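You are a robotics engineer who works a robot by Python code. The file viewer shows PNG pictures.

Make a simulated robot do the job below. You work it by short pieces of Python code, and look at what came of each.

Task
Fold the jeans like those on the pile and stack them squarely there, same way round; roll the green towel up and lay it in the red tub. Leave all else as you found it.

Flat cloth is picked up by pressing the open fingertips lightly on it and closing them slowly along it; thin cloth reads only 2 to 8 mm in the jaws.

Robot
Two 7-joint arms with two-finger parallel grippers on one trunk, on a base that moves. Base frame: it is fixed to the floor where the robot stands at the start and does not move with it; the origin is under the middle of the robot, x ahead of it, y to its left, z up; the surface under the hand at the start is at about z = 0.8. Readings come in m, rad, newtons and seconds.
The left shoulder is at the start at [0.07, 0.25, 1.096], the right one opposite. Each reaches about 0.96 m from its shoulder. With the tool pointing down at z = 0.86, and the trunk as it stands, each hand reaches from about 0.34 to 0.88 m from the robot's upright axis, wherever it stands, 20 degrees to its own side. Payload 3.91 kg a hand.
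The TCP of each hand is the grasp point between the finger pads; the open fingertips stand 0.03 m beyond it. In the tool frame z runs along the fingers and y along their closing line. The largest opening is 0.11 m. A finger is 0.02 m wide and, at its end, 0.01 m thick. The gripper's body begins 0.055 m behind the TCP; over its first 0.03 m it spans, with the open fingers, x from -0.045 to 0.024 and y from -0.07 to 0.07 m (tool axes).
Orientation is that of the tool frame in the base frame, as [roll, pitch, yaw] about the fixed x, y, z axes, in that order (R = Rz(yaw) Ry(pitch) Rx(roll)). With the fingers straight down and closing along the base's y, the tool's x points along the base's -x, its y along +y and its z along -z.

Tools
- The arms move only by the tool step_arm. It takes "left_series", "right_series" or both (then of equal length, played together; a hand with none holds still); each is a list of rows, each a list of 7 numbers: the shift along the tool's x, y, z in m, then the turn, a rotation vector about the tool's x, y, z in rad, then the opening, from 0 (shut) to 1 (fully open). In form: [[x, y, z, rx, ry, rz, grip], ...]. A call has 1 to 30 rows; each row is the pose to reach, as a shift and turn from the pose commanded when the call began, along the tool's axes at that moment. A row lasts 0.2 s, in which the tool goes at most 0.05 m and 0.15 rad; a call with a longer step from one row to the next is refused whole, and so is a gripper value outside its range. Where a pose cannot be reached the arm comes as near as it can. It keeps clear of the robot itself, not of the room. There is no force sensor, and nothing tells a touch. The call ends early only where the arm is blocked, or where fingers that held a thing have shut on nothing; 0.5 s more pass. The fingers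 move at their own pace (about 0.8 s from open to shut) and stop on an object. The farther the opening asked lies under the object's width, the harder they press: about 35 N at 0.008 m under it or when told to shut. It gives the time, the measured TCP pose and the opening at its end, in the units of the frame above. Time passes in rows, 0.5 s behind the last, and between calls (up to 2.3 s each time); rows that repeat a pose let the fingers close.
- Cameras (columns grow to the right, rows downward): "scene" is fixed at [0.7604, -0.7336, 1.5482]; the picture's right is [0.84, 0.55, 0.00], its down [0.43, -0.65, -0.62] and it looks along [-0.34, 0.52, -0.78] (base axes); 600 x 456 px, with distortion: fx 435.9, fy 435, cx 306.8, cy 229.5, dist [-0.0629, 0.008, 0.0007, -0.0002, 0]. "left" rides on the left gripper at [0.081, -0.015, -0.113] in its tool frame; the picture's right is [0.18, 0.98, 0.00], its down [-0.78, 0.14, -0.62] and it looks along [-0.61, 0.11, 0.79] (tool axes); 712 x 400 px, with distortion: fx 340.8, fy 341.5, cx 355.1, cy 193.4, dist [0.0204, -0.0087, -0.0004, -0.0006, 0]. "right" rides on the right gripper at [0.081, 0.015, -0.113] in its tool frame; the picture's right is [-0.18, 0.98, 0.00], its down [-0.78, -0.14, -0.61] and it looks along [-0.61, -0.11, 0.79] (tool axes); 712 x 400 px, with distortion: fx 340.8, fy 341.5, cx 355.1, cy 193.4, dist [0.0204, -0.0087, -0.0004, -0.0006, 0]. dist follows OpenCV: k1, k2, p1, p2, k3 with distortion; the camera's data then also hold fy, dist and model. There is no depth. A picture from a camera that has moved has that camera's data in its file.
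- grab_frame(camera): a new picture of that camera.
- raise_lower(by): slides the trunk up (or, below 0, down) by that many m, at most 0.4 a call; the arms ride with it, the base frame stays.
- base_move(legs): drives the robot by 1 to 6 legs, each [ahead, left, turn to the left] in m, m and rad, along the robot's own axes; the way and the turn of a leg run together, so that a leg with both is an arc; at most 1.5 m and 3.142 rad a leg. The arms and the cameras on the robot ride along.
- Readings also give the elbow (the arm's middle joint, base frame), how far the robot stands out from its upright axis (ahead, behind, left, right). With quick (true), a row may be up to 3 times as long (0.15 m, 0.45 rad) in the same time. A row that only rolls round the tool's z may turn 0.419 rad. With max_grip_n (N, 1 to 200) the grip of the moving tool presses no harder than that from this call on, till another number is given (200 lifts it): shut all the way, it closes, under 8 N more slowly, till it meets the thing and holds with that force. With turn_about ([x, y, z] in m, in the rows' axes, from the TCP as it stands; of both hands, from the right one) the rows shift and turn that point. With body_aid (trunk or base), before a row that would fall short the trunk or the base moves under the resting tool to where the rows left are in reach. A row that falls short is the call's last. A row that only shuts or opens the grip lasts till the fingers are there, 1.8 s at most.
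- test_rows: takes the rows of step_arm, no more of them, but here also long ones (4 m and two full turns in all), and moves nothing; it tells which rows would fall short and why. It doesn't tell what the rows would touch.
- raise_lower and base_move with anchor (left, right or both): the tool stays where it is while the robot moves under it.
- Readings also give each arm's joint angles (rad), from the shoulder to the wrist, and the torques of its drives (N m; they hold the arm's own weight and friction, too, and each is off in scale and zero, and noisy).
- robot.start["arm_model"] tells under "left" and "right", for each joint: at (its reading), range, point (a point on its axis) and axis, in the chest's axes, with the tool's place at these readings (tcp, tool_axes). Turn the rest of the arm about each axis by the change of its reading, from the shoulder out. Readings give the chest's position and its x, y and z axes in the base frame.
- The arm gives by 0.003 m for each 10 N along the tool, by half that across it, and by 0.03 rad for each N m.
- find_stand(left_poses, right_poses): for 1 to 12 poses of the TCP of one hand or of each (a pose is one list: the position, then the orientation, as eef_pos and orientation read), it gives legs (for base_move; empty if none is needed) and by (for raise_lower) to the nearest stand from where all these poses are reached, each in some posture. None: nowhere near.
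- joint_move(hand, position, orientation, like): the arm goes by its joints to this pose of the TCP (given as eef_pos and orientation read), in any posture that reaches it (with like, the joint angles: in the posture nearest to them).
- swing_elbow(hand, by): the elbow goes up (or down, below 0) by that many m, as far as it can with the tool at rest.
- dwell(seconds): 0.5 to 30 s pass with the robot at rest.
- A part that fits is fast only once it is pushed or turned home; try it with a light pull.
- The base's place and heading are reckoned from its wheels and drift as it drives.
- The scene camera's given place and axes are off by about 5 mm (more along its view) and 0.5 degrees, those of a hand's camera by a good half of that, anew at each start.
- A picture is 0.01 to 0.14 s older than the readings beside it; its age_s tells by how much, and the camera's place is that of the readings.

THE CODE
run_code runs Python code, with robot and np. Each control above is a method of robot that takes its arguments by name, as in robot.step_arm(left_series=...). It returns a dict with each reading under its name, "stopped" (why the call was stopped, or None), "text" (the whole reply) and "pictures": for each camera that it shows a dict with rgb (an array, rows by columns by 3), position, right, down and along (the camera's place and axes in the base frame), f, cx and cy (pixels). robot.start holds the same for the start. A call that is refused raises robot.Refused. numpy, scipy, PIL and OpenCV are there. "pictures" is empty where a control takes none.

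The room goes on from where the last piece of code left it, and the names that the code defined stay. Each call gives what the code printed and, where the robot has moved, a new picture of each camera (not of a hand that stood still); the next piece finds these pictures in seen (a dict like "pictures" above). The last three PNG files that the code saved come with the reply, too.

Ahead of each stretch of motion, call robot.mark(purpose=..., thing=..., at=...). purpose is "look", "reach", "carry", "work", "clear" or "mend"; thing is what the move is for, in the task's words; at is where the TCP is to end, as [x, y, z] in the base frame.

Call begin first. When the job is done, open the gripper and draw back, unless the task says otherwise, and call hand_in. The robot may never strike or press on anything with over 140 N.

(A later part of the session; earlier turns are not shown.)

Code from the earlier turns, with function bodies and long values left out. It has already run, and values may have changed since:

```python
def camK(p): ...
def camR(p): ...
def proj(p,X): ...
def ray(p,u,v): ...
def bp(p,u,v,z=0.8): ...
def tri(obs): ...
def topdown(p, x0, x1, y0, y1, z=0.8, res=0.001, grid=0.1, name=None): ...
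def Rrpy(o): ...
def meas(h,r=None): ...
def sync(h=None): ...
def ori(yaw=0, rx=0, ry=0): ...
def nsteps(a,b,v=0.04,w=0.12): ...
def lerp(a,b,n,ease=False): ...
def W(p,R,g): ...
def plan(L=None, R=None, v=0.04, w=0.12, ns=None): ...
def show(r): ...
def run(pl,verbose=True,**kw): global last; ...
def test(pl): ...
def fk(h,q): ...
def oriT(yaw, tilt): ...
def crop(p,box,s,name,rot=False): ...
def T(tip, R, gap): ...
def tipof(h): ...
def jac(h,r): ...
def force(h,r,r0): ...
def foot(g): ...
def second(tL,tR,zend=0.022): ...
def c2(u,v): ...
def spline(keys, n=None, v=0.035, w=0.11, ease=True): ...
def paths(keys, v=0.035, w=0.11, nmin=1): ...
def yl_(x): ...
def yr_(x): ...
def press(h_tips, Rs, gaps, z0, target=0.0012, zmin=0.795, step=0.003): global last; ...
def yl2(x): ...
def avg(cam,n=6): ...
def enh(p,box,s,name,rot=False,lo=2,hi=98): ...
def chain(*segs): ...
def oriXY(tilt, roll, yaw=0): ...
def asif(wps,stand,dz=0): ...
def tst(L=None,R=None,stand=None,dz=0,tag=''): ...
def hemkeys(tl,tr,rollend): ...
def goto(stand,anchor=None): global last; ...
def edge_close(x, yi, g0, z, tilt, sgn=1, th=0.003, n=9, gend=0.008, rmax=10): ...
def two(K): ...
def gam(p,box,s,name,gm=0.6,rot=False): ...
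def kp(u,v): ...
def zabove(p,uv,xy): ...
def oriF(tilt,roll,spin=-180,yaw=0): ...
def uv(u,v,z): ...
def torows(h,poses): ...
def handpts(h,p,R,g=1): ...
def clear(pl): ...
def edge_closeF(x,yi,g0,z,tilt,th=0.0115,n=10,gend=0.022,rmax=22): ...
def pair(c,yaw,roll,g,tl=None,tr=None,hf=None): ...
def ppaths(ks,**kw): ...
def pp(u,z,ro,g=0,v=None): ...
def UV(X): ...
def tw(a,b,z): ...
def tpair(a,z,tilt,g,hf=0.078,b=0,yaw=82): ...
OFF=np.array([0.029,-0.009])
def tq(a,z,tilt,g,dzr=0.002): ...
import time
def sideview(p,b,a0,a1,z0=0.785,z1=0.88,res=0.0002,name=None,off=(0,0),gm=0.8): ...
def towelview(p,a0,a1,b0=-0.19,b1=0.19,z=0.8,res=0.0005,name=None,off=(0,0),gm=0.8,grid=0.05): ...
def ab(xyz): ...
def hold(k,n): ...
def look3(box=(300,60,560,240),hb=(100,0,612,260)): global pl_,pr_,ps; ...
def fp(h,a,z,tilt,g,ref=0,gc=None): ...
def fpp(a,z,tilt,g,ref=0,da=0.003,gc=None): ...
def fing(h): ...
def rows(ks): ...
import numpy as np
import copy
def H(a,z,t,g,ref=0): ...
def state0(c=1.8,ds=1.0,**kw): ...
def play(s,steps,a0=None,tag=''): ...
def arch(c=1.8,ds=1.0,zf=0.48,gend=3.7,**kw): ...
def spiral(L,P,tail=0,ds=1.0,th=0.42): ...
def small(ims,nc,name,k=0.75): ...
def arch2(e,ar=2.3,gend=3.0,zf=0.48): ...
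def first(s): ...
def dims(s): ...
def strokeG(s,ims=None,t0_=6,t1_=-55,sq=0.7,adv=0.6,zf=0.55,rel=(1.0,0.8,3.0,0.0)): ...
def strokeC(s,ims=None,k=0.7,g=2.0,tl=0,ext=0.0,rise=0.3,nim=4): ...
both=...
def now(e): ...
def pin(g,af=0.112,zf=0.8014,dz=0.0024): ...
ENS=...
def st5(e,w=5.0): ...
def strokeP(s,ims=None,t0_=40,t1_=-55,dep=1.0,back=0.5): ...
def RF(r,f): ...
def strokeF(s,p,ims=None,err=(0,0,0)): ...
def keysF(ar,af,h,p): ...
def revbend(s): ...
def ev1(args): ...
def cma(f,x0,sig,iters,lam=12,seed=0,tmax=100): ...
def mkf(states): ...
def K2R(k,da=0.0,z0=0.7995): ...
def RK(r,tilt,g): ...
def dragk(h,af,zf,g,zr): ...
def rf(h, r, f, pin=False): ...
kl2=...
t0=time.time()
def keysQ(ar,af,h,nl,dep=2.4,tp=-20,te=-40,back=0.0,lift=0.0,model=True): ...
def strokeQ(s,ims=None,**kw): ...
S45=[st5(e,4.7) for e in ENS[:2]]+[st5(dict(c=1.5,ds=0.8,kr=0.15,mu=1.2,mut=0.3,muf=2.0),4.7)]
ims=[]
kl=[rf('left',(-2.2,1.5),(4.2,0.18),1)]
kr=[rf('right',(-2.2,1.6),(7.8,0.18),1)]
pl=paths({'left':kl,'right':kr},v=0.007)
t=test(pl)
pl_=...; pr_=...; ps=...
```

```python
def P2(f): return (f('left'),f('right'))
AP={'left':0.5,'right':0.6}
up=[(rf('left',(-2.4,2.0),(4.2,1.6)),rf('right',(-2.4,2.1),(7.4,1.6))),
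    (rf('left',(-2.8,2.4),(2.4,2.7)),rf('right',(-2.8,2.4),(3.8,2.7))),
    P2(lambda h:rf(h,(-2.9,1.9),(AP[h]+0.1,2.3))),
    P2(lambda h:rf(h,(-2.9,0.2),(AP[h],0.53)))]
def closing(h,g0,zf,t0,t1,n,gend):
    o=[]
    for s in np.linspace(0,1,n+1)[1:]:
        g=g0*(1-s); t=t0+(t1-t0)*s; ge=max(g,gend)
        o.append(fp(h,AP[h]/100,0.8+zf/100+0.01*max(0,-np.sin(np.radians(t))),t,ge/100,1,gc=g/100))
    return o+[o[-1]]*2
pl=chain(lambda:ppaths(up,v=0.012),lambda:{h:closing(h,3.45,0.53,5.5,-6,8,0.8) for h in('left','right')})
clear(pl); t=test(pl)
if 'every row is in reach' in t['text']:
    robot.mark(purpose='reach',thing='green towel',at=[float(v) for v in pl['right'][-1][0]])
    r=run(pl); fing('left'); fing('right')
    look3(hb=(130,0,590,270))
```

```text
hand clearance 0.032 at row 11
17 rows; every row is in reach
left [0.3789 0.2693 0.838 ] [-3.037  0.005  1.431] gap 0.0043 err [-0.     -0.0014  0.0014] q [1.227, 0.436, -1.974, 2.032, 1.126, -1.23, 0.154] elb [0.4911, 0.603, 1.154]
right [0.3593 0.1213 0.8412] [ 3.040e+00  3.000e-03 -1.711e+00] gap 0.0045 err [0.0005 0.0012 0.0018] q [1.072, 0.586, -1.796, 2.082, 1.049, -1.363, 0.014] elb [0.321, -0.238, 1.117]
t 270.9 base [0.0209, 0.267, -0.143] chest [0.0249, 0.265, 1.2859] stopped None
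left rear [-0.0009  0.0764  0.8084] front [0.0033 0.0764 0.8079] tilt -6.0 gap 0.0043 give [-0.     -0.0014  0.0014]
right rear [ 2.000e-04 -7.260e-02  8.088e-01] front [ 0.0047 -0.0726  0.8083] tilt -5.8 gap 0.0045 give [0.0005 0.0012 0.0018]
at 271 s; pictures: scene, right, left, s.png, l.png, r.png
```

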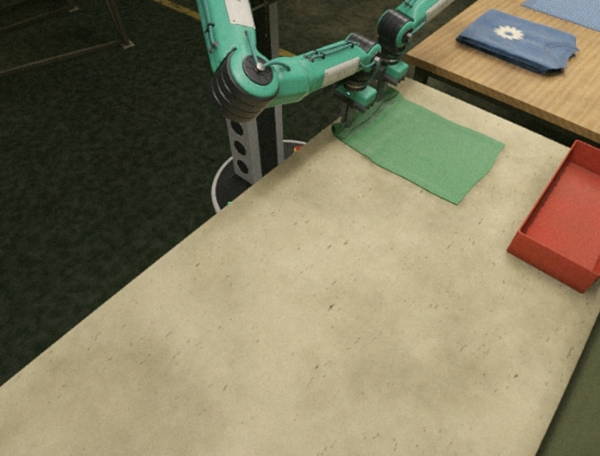

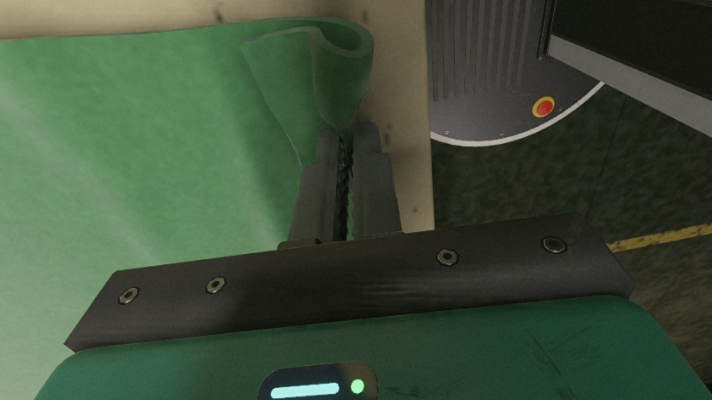

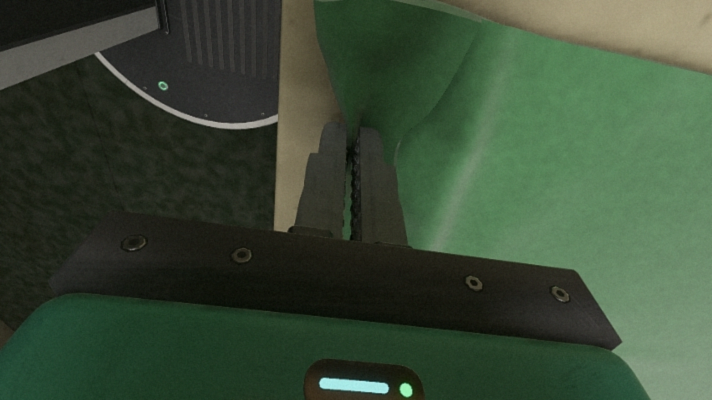

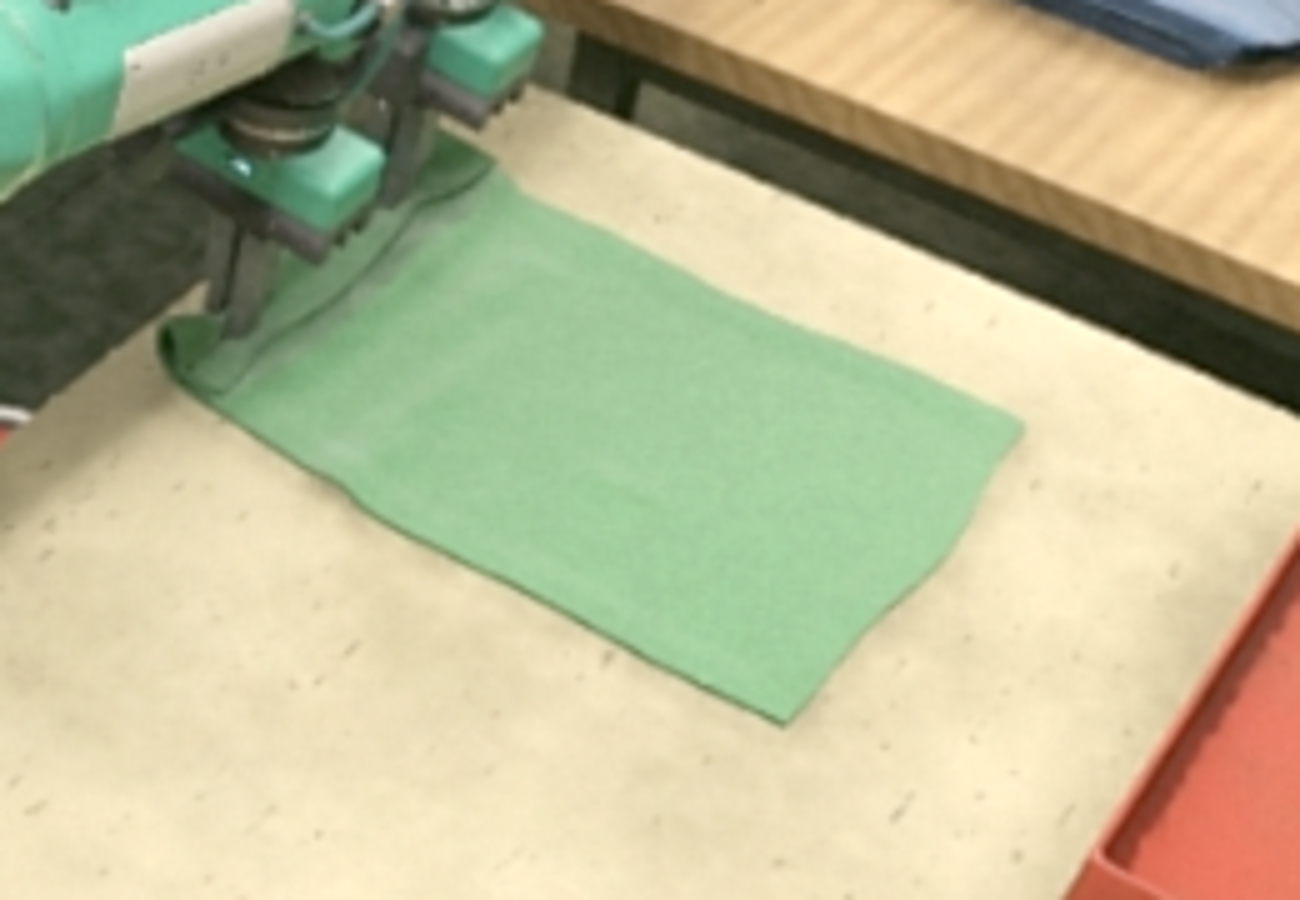

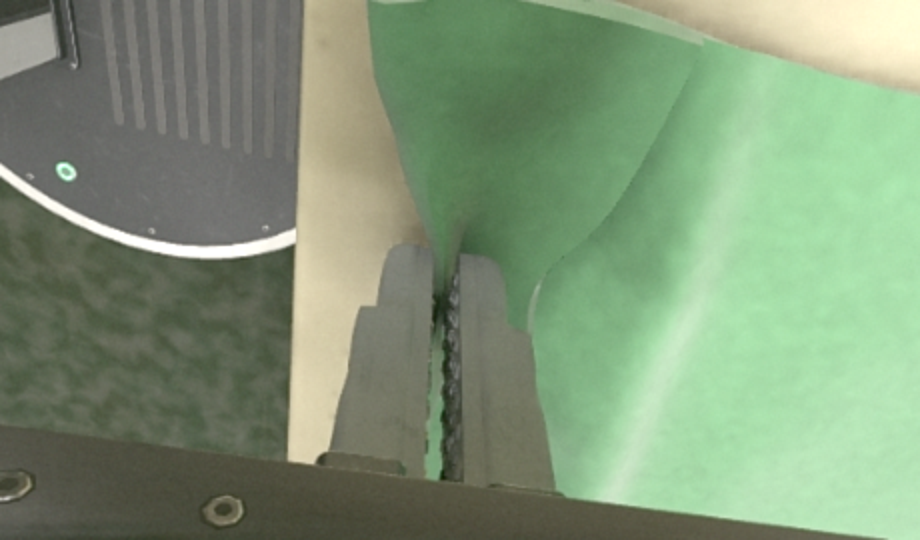

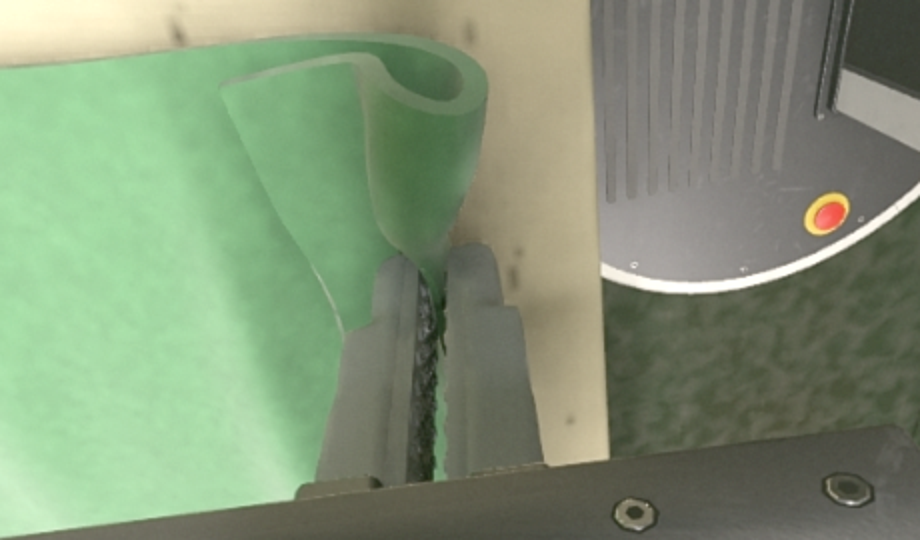

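```python
def cp(a,z,t,g=0.0,da=0.3): return fpp(a/100,0.8+z/100,t,g/100,0,da/100)
ks=[cp(0.7,2.3,-14),cp(1.9,3.6,-26),cp(3.6,3.9,-38),cp(4.9,3.2,-46)]
pl=ppaths(ks,v=0.011,w=0.09)
t=test(pl)
if 'every row is in reach' in t['text']:
    robot.mark(purpose='work',thing='green towel',at=[float(v) for v in pl['right'][-1][0]])
    r=run(pl); fing('left'); fing('right')
    look3(hb=(130,0,590,270))
```

```text
10 rows; every row is in reach
left [0.4432 0.2613 0.8525] [-2.342  0.005  1.435] gap 0.004 err [-0.     -0.0004 -0.0003] q [1.175, 0.36, -1.808, 1.475, 1.955, -1.513, -0.508] elb [0.4899, 0.574, 1.1348]
right [0.425  0.1125 0.8561] [ 2.346e+00  2.000e-03 -1.712e+00] gap 0.0043 err [-0.      0.0018  0.0005] q [1.073, 0.449, -1.646, 1.513, 1.833, -1.642, -0.511] elb [0.3518, -0.193, 1.11]
t 273.4 base [0.0209, 0.267, -0.143] chest [0.0265, 0.2647, 1.2865] stopped None
left rear [0.0462 0.0774 0.833 ] front [0.049  0.0774 0.8302] tilt -45.8 gap 0.0040 give [-0.     -0.0004 -0.0003]
right rear [ 0.0489 -0.0722  0.8338] front [ 0.0519 -0.0722  0.8308] tilt -45.6 gap 0.0043 give [-0.      0.0018  0.0005]
at 273 s; pictures: scene, right, left, s.png, l.png, r.png
```

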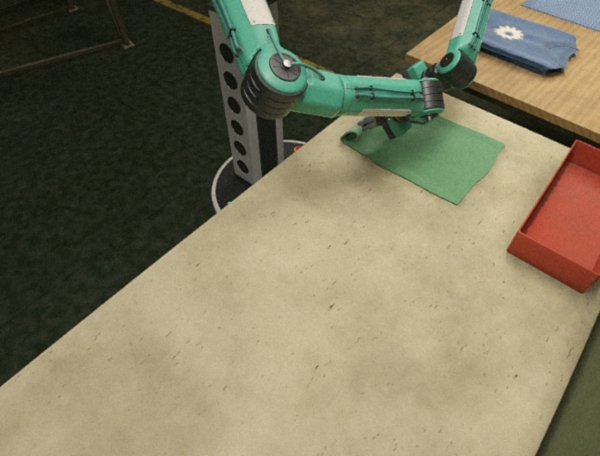

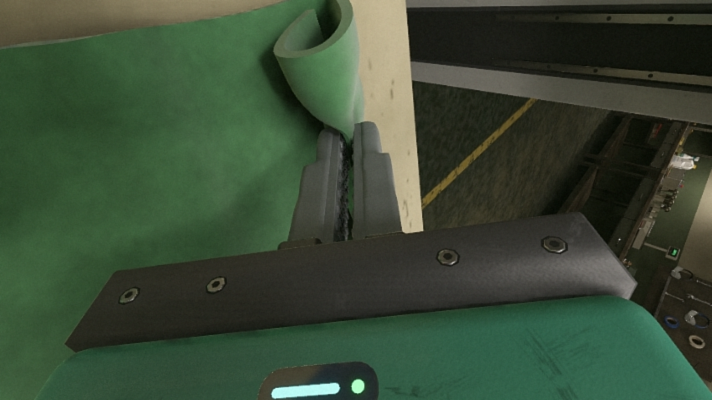

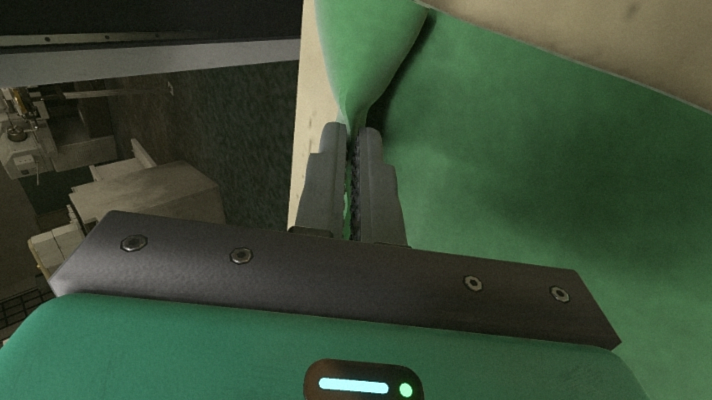

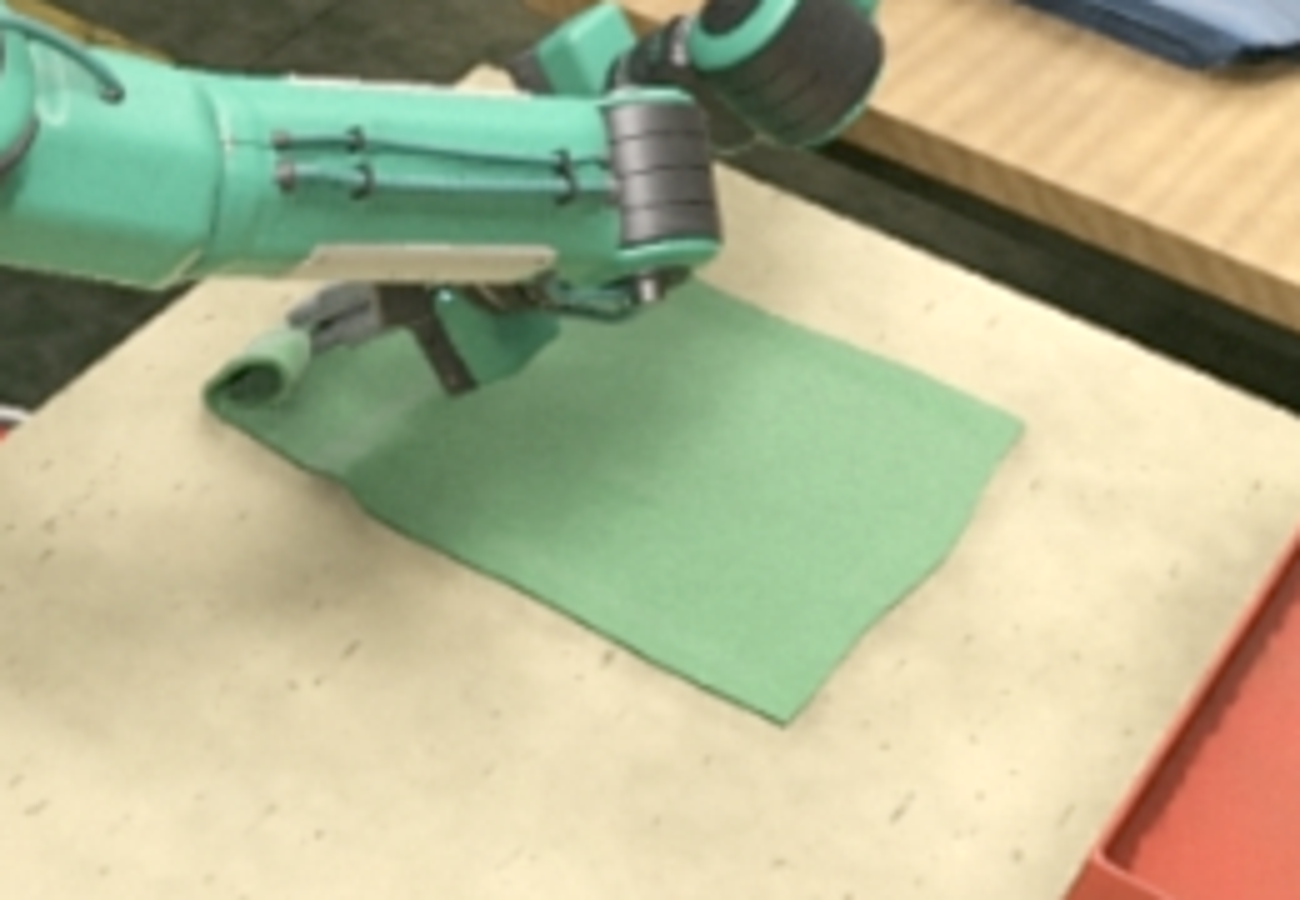

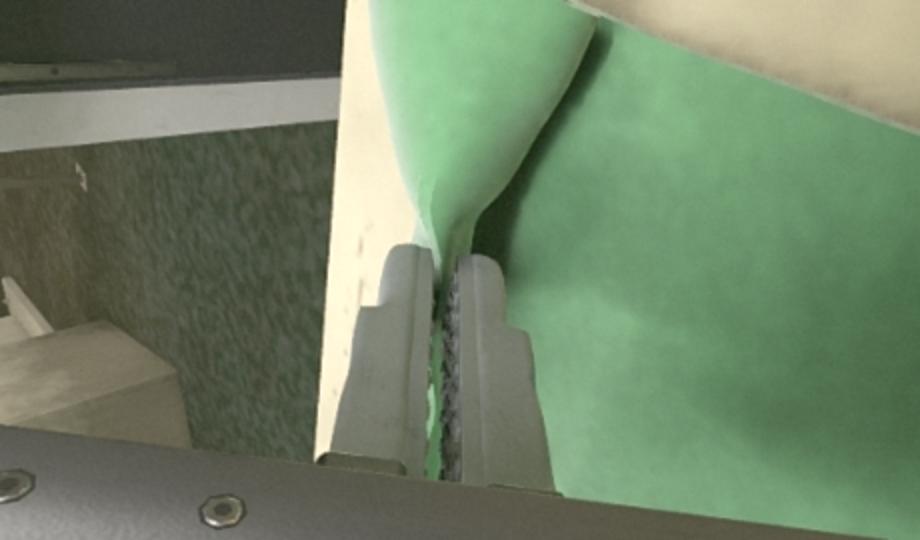

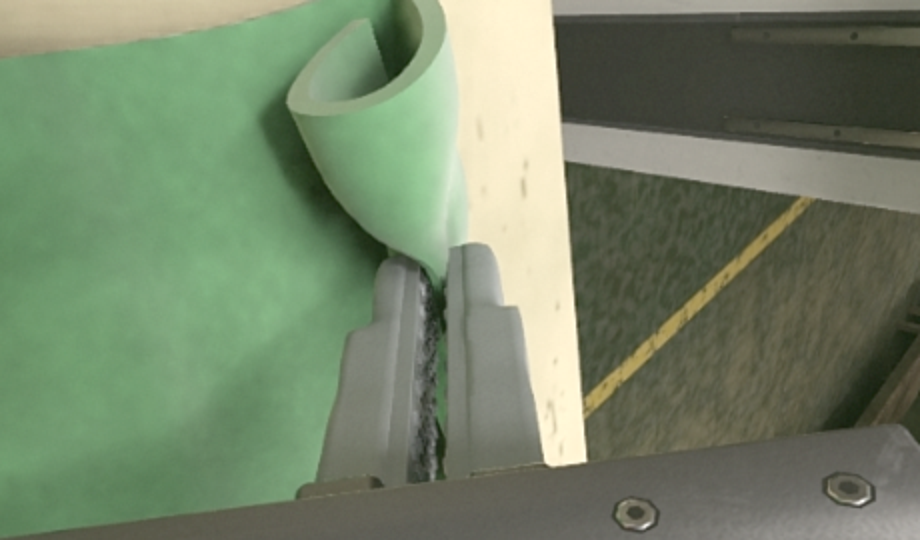

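```python
ks=[cp(5.8,2.7,-50,da=0.0),cp(6.5,2.1,-53,da=-0.1)]
pl=ppaths(ks,v=0.008,w=0.09)
robot.mark(purpose='work',thing='green towel',at=[float(v) for v in pl['right'][-1][0]])
r=run(pl); fing('left'); fing('right')
look3(hb=(130,0,590,270))
```

```text
left [0.4628 0.2587 0.8385] [-2.218  0.005  1.431] gap 0.004 err [-0.0006 -0.0002 -0.0006] q [1.133, 0.295, -1.791, 1.281, 2.033, -1.63, -0.621] elb [0.4869, 0.5492, 1.118]
right [0.4416 0.1099 0.8425] [ 2.223  0.    -1.715] gap 0.0043 err [0.0004 0.0014 0.0006] q [1.049, 0.386, -1.639, 1.335, 1.906, -1.733, -0.606] elb [0.3591, -0.1699, 1.097]
t 274.8 base [0.0209, 0.267, -0.143] chest [0.0263, 0.2646, 1.2865] stopped None
left rear [0.0638 0.0777 0.822 ] front [0.0662 0.0777 0.8188] tilt -52.9 gap 0.0040 give [-0.0006 -0.0002 -0.0006]
right rear [ 0.0635 -0.0724  0.8232] front [ 0.0661 -0.0724  0.8198] tilt -52.6 gap 0.0043 give [0.0004 0.0014 0.0006]
at 275 s; pictures: scene, right, left, s.png, l.png, r.png
```

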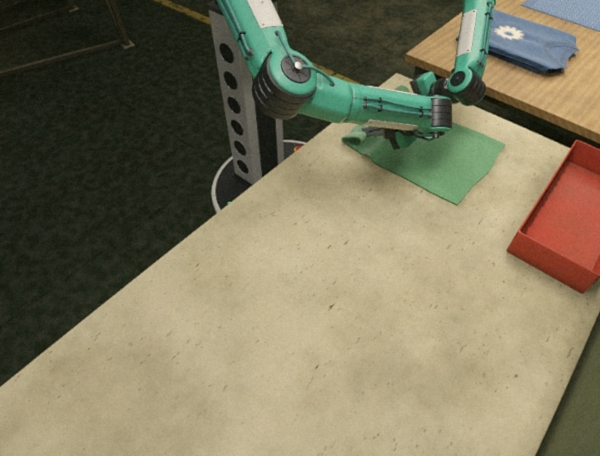

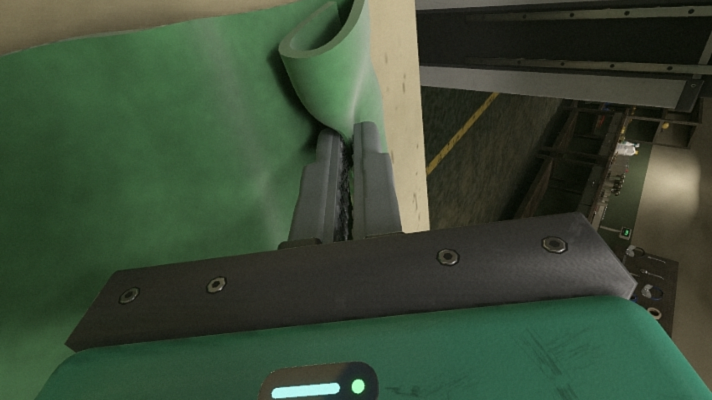

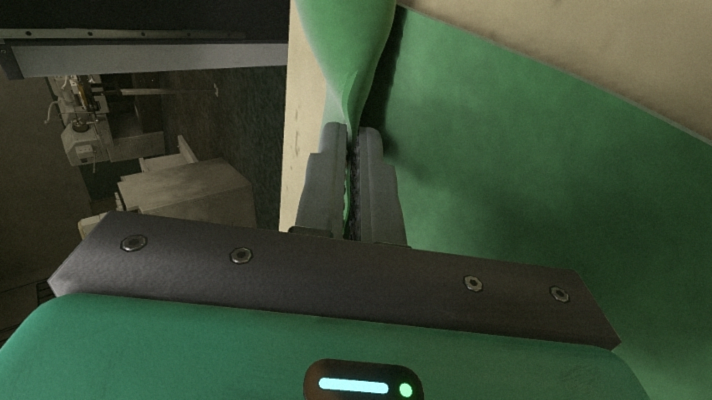

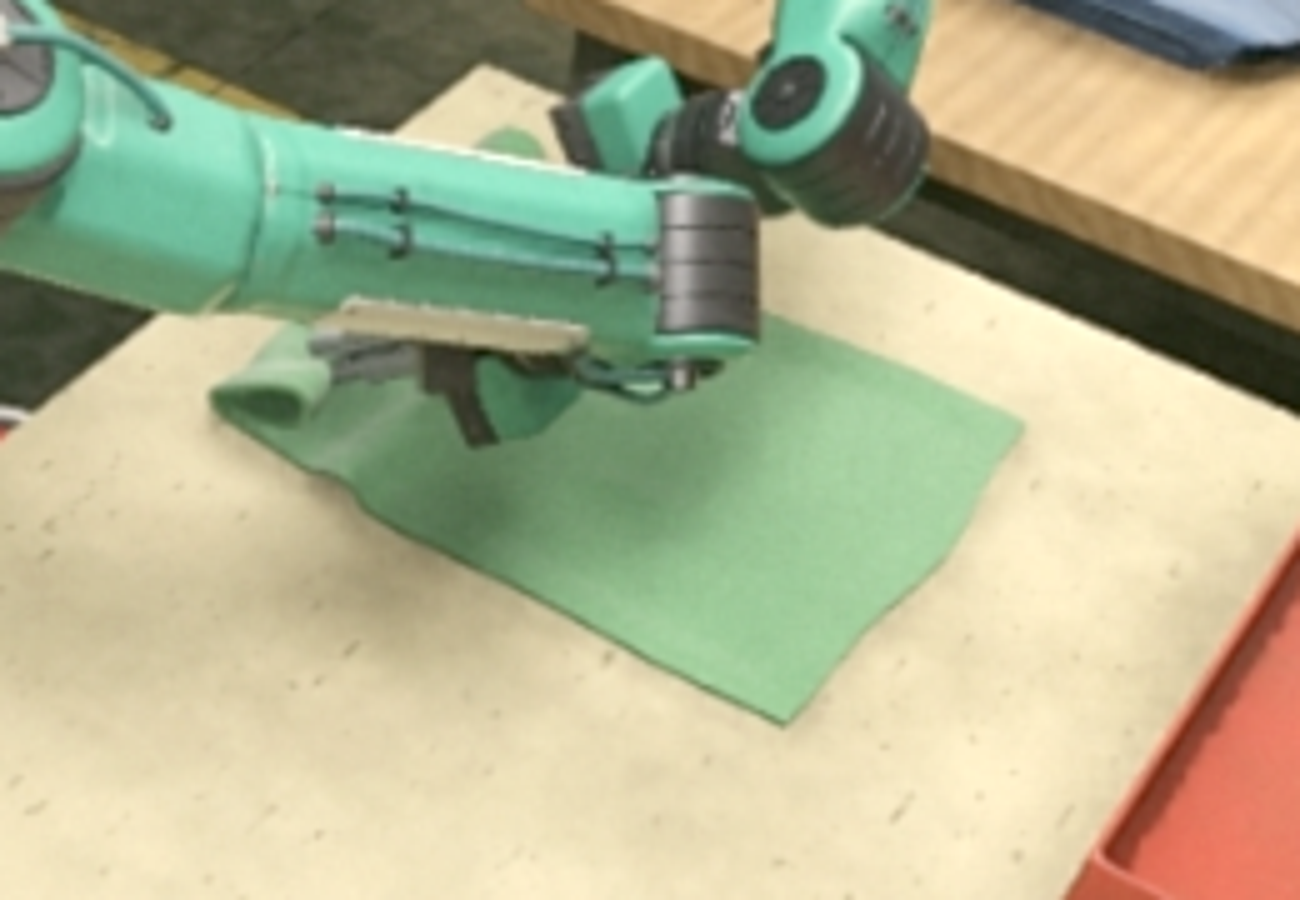

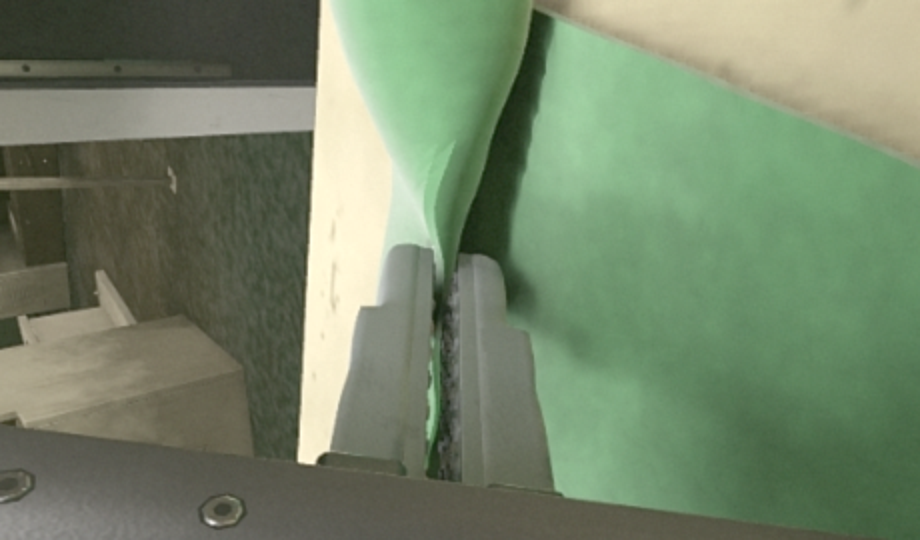

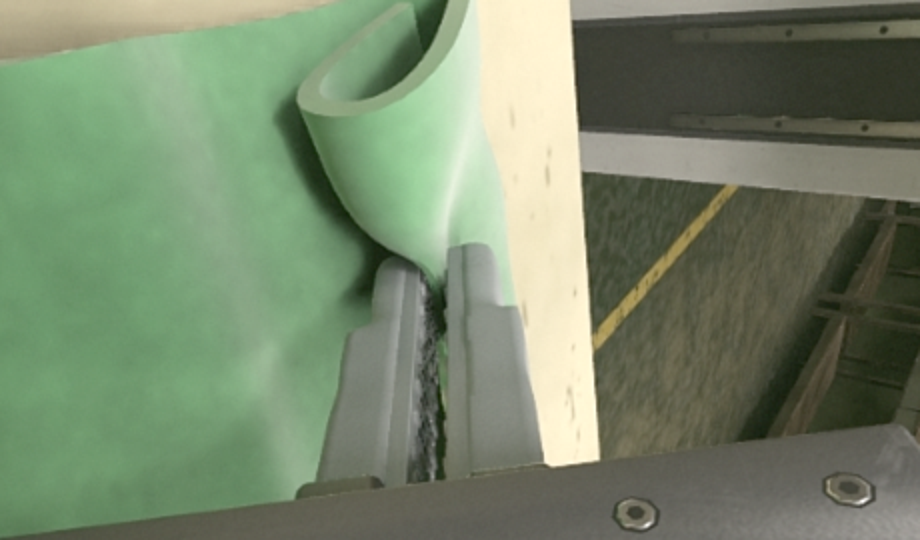

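```python
def rel(a,z,t,da=0.0):
    # from a pinch at tip (a,z), tilt t: open with the lower finger still, slide off forward, come upright
    th=np.radians(t); g=1.7; c=np.array([a,z])-(g-0.4)/2*np.array([np.cos(th),np.sin(th)])
    return [cp(c[0]+0.2,c[1],t,g,da),cp(c[0]+2.4,c[1]+0.4,t+3,2.4,da),cp(c[0]+3.0,c[1]+2.4,t+22,3.2,da)]
ks=rel(6.5,2.1,-53)
pl=chain(lambda:hold(ks[0],2),lambda:ppaths(ks[1:]+[cp(6.5,5.4,-8,3.8,0)],v=0.014,w=0.12))
t=test(pl)
def look4(a0,b=-0.125,z=0.812):
    global ps,pl_,pr_
    ps=avg('scene',8); pl_=avg('left',4); pr_=avg('right',4)
    gam(ps,(300,60,560,240),5,'s.png',0.8)
    sideview(ps,b,a0,a0+0.2,name='a.png',off=OFF[:2])
    both(a0,a0+0.2,z)
if 'every row is in reach' in t['text']:
    robot.mark(purpose='work',thing='green towel',at=[float(v) for v in pl['right'][-1][0]])
    r=run(pl); fing('left'); fing('right'); look4(-0.04)
```

```text
11 rows; every row is in reach
left [0.4439 0.2611 0.8833] [-2.999  0.006  1.428] gap 0.038 err [ 0.0006 -0.0006 -0.0004] q [1.346, 0.449, -1.913, 1.939, 1.353, -1.244, -0.03] elb [0.5031, 0.606, 1.1972]
right [0.4221 0.1122 0.8868] [ 3.002e+00  3.000e-03 -1.711e+00] gap 0.0364 err [-0.      0.001   0.0003] q [1.196, 0.578, -1.731, 1.99, 1.264, -1.391, -0.12] elb [0.342, -0.238, 1.156]
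t 277.7 base [0.0209, 0.267, -0.143] chest [0.0263, 0.2646, 1.2858] stopped None
left rear [0.0468 0.0774 0.8563] front [0.0844 0.0773 0.8509] tilt -8.2 gap 0.0380 give [ 0.0006 -0.0006 -0.0004]
right rear [ 0.0468 -0.0729  0.8568] front [ 0.0828 -0.0729  0.8518] tilt -8.0 gap 0.0364 give [-0.      0.001   0.0003]
at 278 s; pictures: scene, right, left, s.png, a.png, b.png
```

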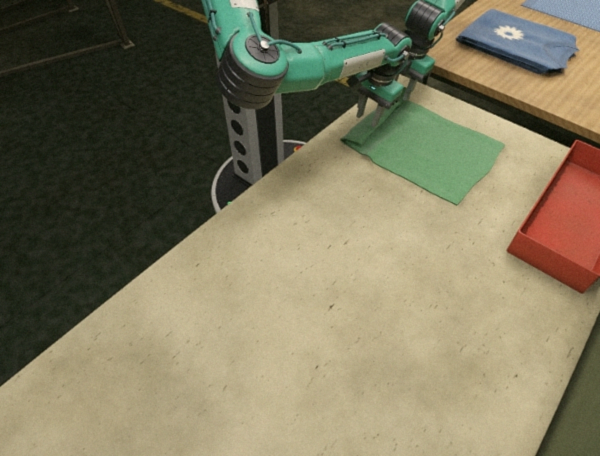

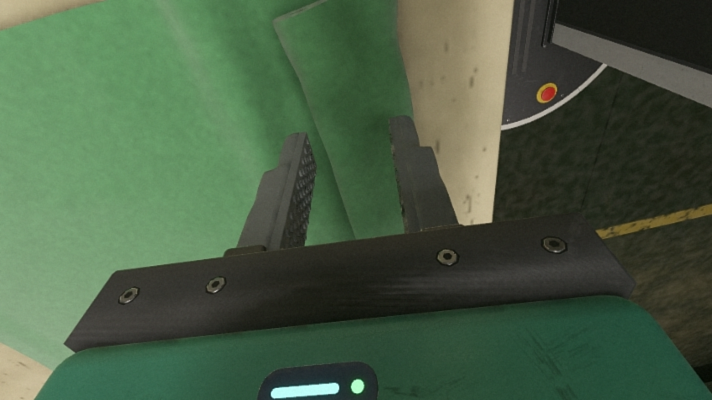

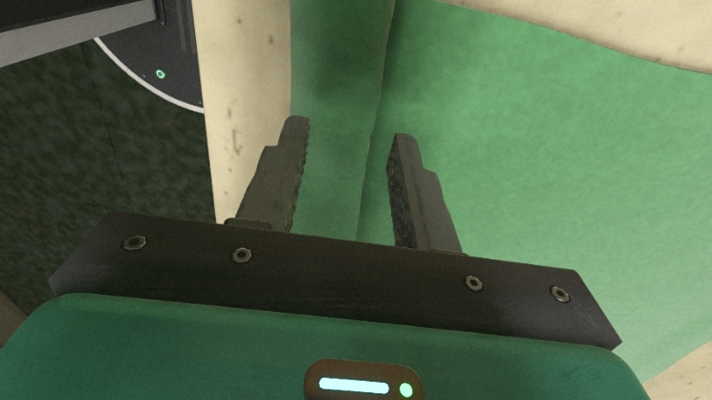

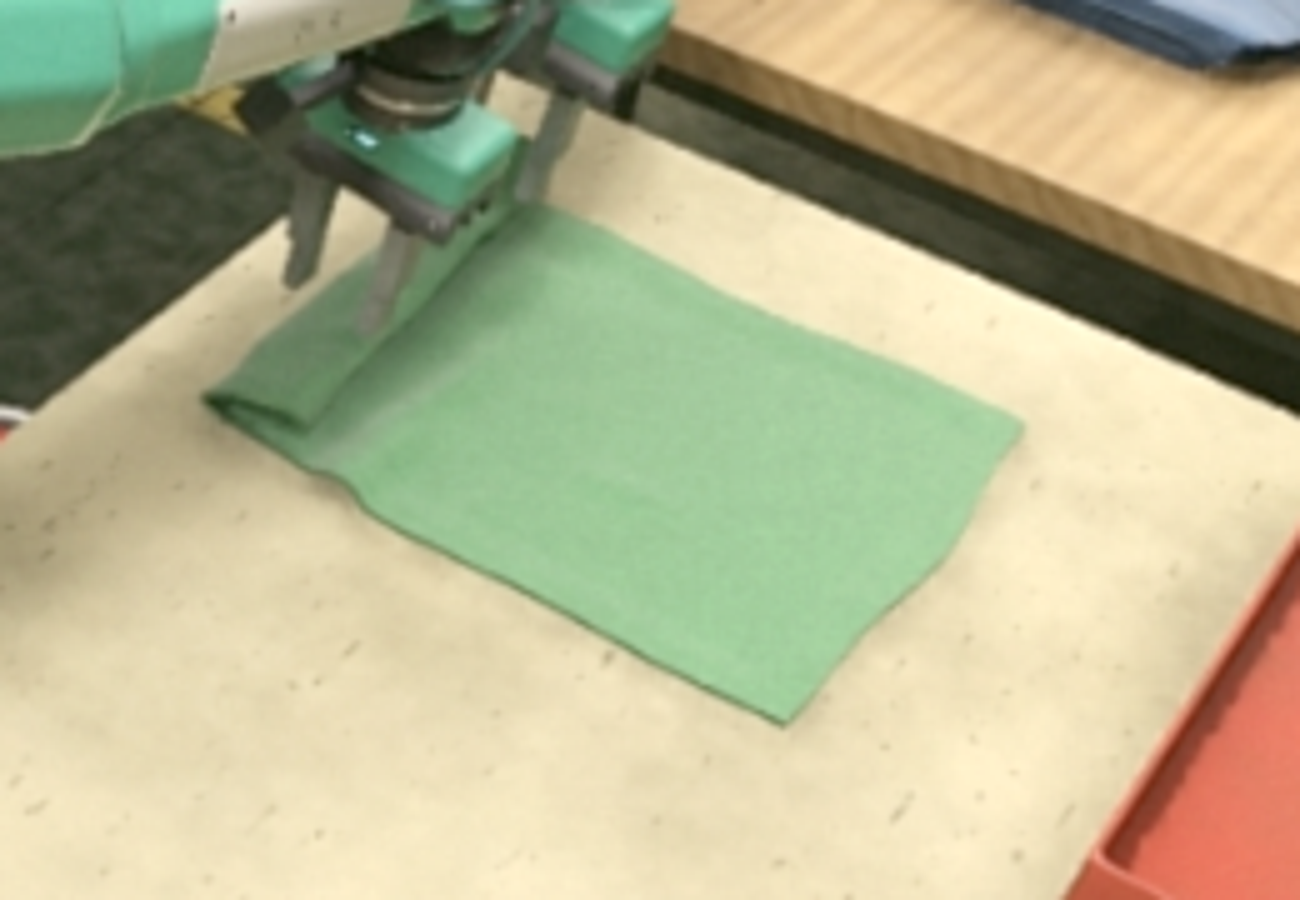

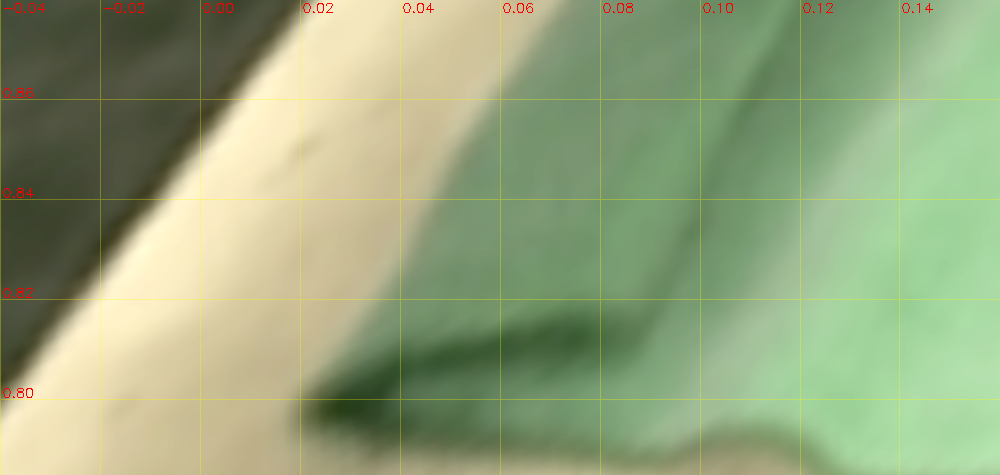

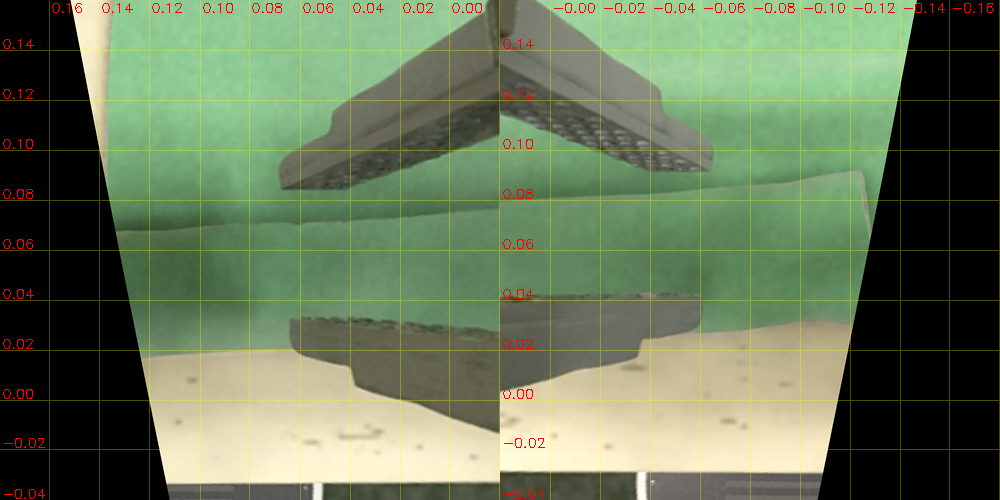

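```python
towelview(ps,-0.06,0.45,name='b.png',off=OFF[:2],res=0.0006)
gam(pl_,(230,0,480,200),4,'l.png',0.7); gam(pr_,(230,0,480,200),4,'r.png',0.7)
```

```text
at 278 s; pictures: b.png, l.png, r.png
```

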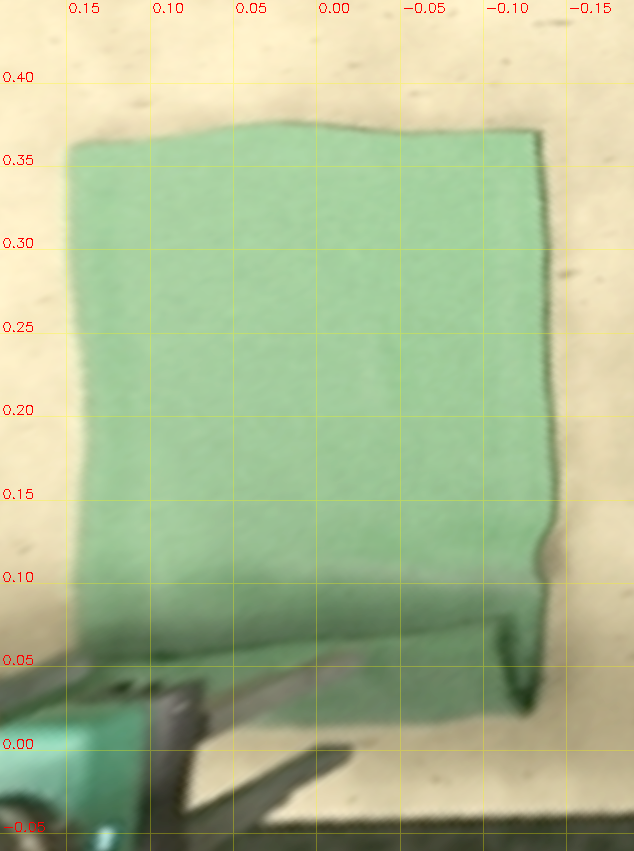

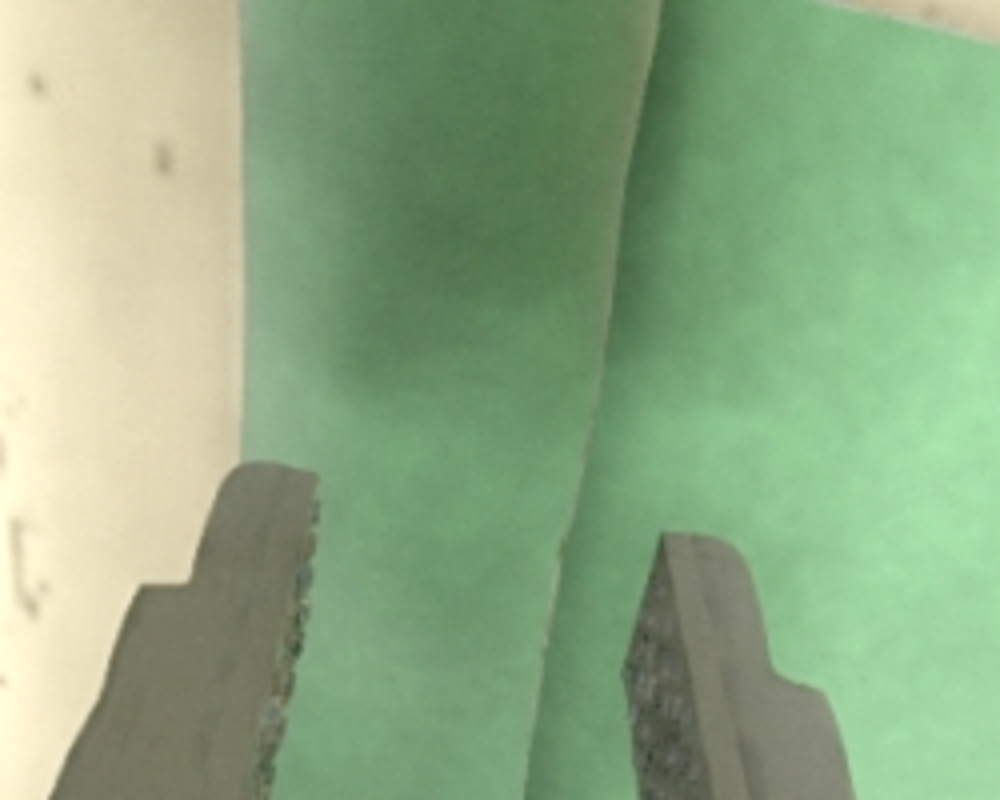

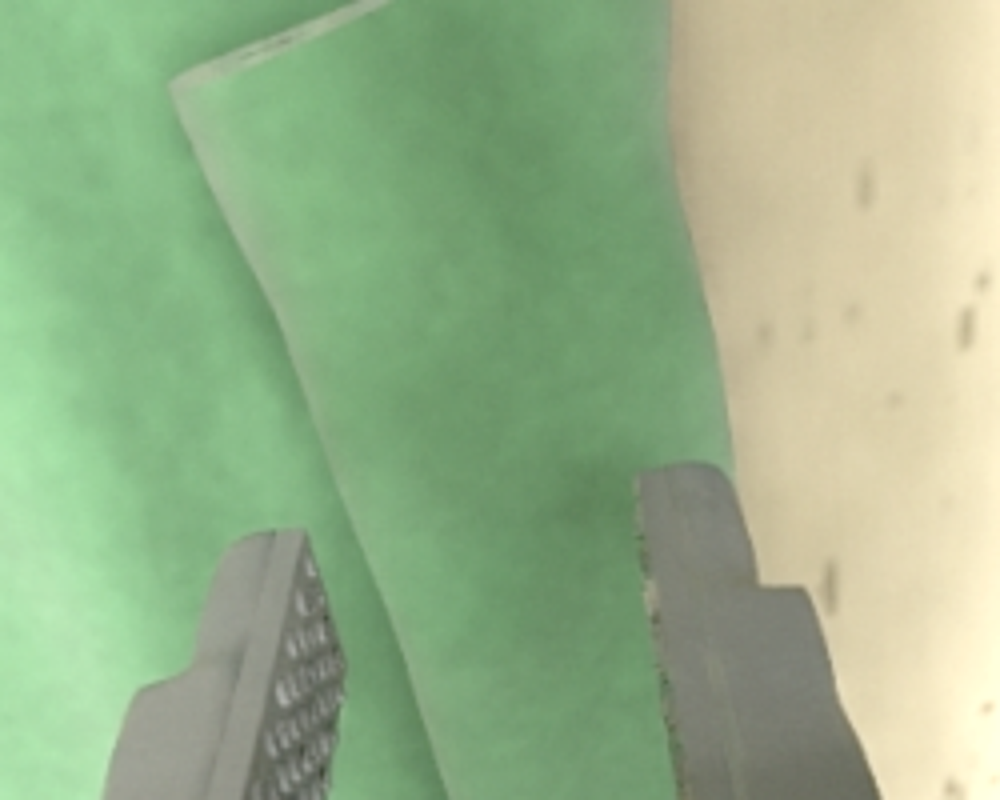

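```python
t0=time.time()
def keysQ(ar,af,h,nl,dep=2.6,tp=-6,te=-52,fwd=1.0,lift=0.0,zmid=0.25):
    w=af-ar; zp=nl*0.36; gp=nl*0.38+0.1; ap=ar+dep; sn=lambda t:max(0,-np.sin(np.radians(t)))*0.95
    tl=lambda g,zr:np.degrees(np.arcsin(min(0.7,(zp-zr)/g)))
    g0=dep+0.9; K=[H(ap,zp,tl(g0,0.35),g0,1)]
    gm=(g0+gp)/2; K.append(H(ap,zp,tl(gm,zmid+0.3),gm,1)); K.append(H(ap,zp+sn(tp),tp,gp,1))
    r=af-ap; ze=1.2+0.3*nl
    K.append([af-r*0.7,max(ze,r*0.7+1.0+lift),(tp-14)/2,gp]); K.append([af+0.3,max(ze+0.4,r+1.2+lift),-33,gp]); K.append([af+r+fwd,ze,te,gp])
    C=np.array(K[-1]); K.append(list(C+[-0.2,0.5,0,1.4])); K.append(list(C+[2.0,0.9,3,2.0])); K.append(list(C+[2.6,3.0,22,2.8])); return K
E2=[dict(c=1.45,ds=0.8,kr=0.08,mu=1.1,mut=0.3,muf=2.0),dict(c=1.3,ds=1.0,kr=0.12,mu=0.8,mut=0.35,muf=1.4)]
S1=[]
for e in E2:
    s=st5(e,4.8); strokeQ(s,dep=2.4,fwd=1.0); S1.append(s); print(s.turn(),np.round(dims(s),1))
for dep in (2.5,3.2):
  for tp in (12,-8):
    for fwd in (0.3,1.3):
        o=[]
        for s in S1:
            s=copy.deepcopy(s); strokeQ(s,dep=dep,tp=tp,fwd=fwd); d=dims(s); o.append((round(s.turn()),round(d[1]-d[0],1),round(d[2],1),round(s.x[-1,0]-d[1],1)))
        print(dep,tp,fwd,[tuple(map(float,x)) for x in o])
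ims=[]
for s in S1:
    s=copy.deepcopy(s); o=[]
    for k in range(4): strokeQ(s,ims=ims,dep=3.0+0.3*k,tp=0,fwd=1.0); o.append(round(s.turn()))
    print(o,np.round(dims(s),1),s.x[-1])
small(ims,8,'a.png'); print(time.time()-t0)
```

```text
360.0637763859366 [4.1 9.  2.5]
359.97450127903915 [4.4 9.3 2.1]
2.5 12 0.3 [(368.0, 4.8, 2.5, 31.3), (360.0, 5.0, 2.0, 32.0)]
2.5 12 1.3 [(360.0, 5.1, 2.4, 30.8), (360.0, 5.0, 2.0, 32.0)]
2.5 -8 0.3 [(368.0, 4.8, 2.5, 31.2), (360.0, 5.0, 2.0, 31.5)]
2.5 -8 1.3 [(367.0, 5.3, 2.4, 30.3), (360.0, 5.0, 2.0, 31.5)]
3.2 12 0.3 [(368.0, 4.8, 2.5, 31.4), (374.0, 5.0, 2.1, 30.9)]
3.2 12 1.3 [(368.0, 4.8, 2.5, 31.4), (375.0, 5.1, 2.1, 30.7)]
3.2 -8 0.3 [(368.0, 4.8, 2.5, 31.3), (371.0, 5.0, 2.0, 31.0)]
3.2 -8 1.3 [(360.0, 5.2, 2.4, 30.6), (554.0, 5.0, 2.3, 28.9)]
[366, 545, 570, 556] [13.7 19.4  2.5] [43.80842018  0.18946667]
[511, 360, 557, 565] [14.6 20.2  2.2] [46.39913784  0.18933333]
24.664427042007446
at 278 s; pictures: a.png
```

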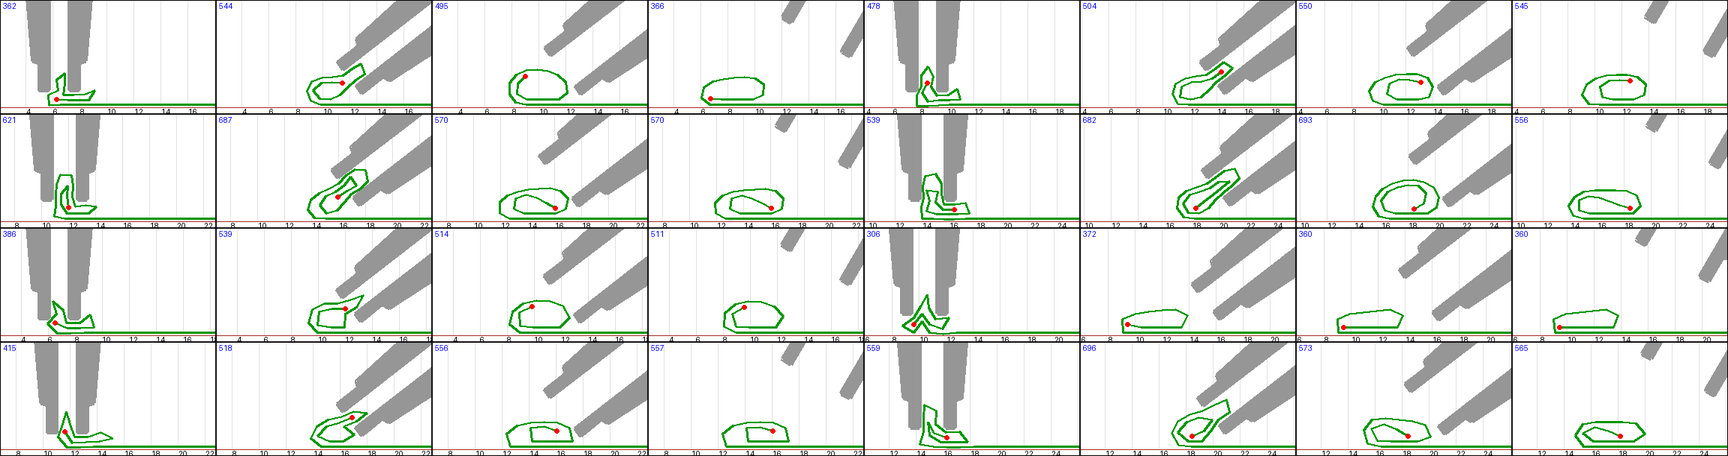

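```python
def pinchplan(ap,ar,zp,gend,n=9,via=(),tmax=16):
    # ap, ar: dicts (cm) of the pin and the rear finger's start; zp: pin height (cm)
    up=list(via)+[P2(lambda h:rf(h,(ar[h],zp+1.6),(ap[h],zp+2.2))),P2(lambda h:rf(h,(ar[h],0.15),(ap[h],zp)))]
    def cl(h):
        o=[]; g0=np.hypot(ap[h]-ar[h],zp-0.15)
        for s in np.linspace(0,1,n+1)[1:]:
            g=g0*(1-s); ge=max(g,gend); zr=0.15+(zp-0.35)*max(0,(s-0.35)/0.65)
            t=min(tmax,np.degrees(np.arcsin(min(0.9,(zp-zr)/(ge+0.6)))))
            o.append(fp(h,ap[h]/100,0.8+zp/100,t,ge/100,1,gc=g/100))
        return o+[o[-1]]*2
    return chain(lambda:ppaths(up,v=0.013),lambda:{h:cl(h) for h in('left','right')})
pl=pinchplan({'left':5.35,'right':5.6},{'left':1.5,'right':1.7},0.87,0.8)
clear(pl); t=test(pl)
if 'every row is in reach' in t['text']:
    robot.mark(purpose='reach',thing='green towel',at=[float(v) for v in pl['right'][-1][0]])
    r=run(pl); fing('left'); fing('right')
    look3(hb=(130,0,590,270))
```

```text
hand clearance 0.032 at row 0
18 rows; every row is in reach
left [0.4186 0.2644 0.8387] [2.99  0.003 1.431] gap 0.0068 err [-0.001  -0.0006  0.0009] q [1.285, 0.408, -2.051, 2.051, 0.871, -1.241, 0.302] elb [0.4998, 0.5921, 1.1711]
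right [0.4013 0.1154 0.8425] [-2.995e+00 -2.000e-03 -1.708e+00] gap 0.0074 err [0.0004 0.0013 0.0019] q [1.119, 0.572, -1.855, 2.093, 0.806, -1.353, 0.108] elb [0.331, -0.235, 1.129]
t 281.4 base [0.0209, 0.267, -0.143] chest [0.025, 0.2646, 1.2851] stopped None
left rear [0.0455 0.0772 0.8085] front [0.0522 0.0772 0.8096] tilt 8.7 gap 0.0068 give [-0.001  -0.0006  0.0009]
right rear [ 0.0487 -0.0728  0.8095] front [ 0.056  -0.0727  0.8106] tilt 8.4 gap 0.0074 give [0.0004 0.0013 0.0019]
at 281 s; pictures: scene, right, left, s.png, l.png, r.png
```

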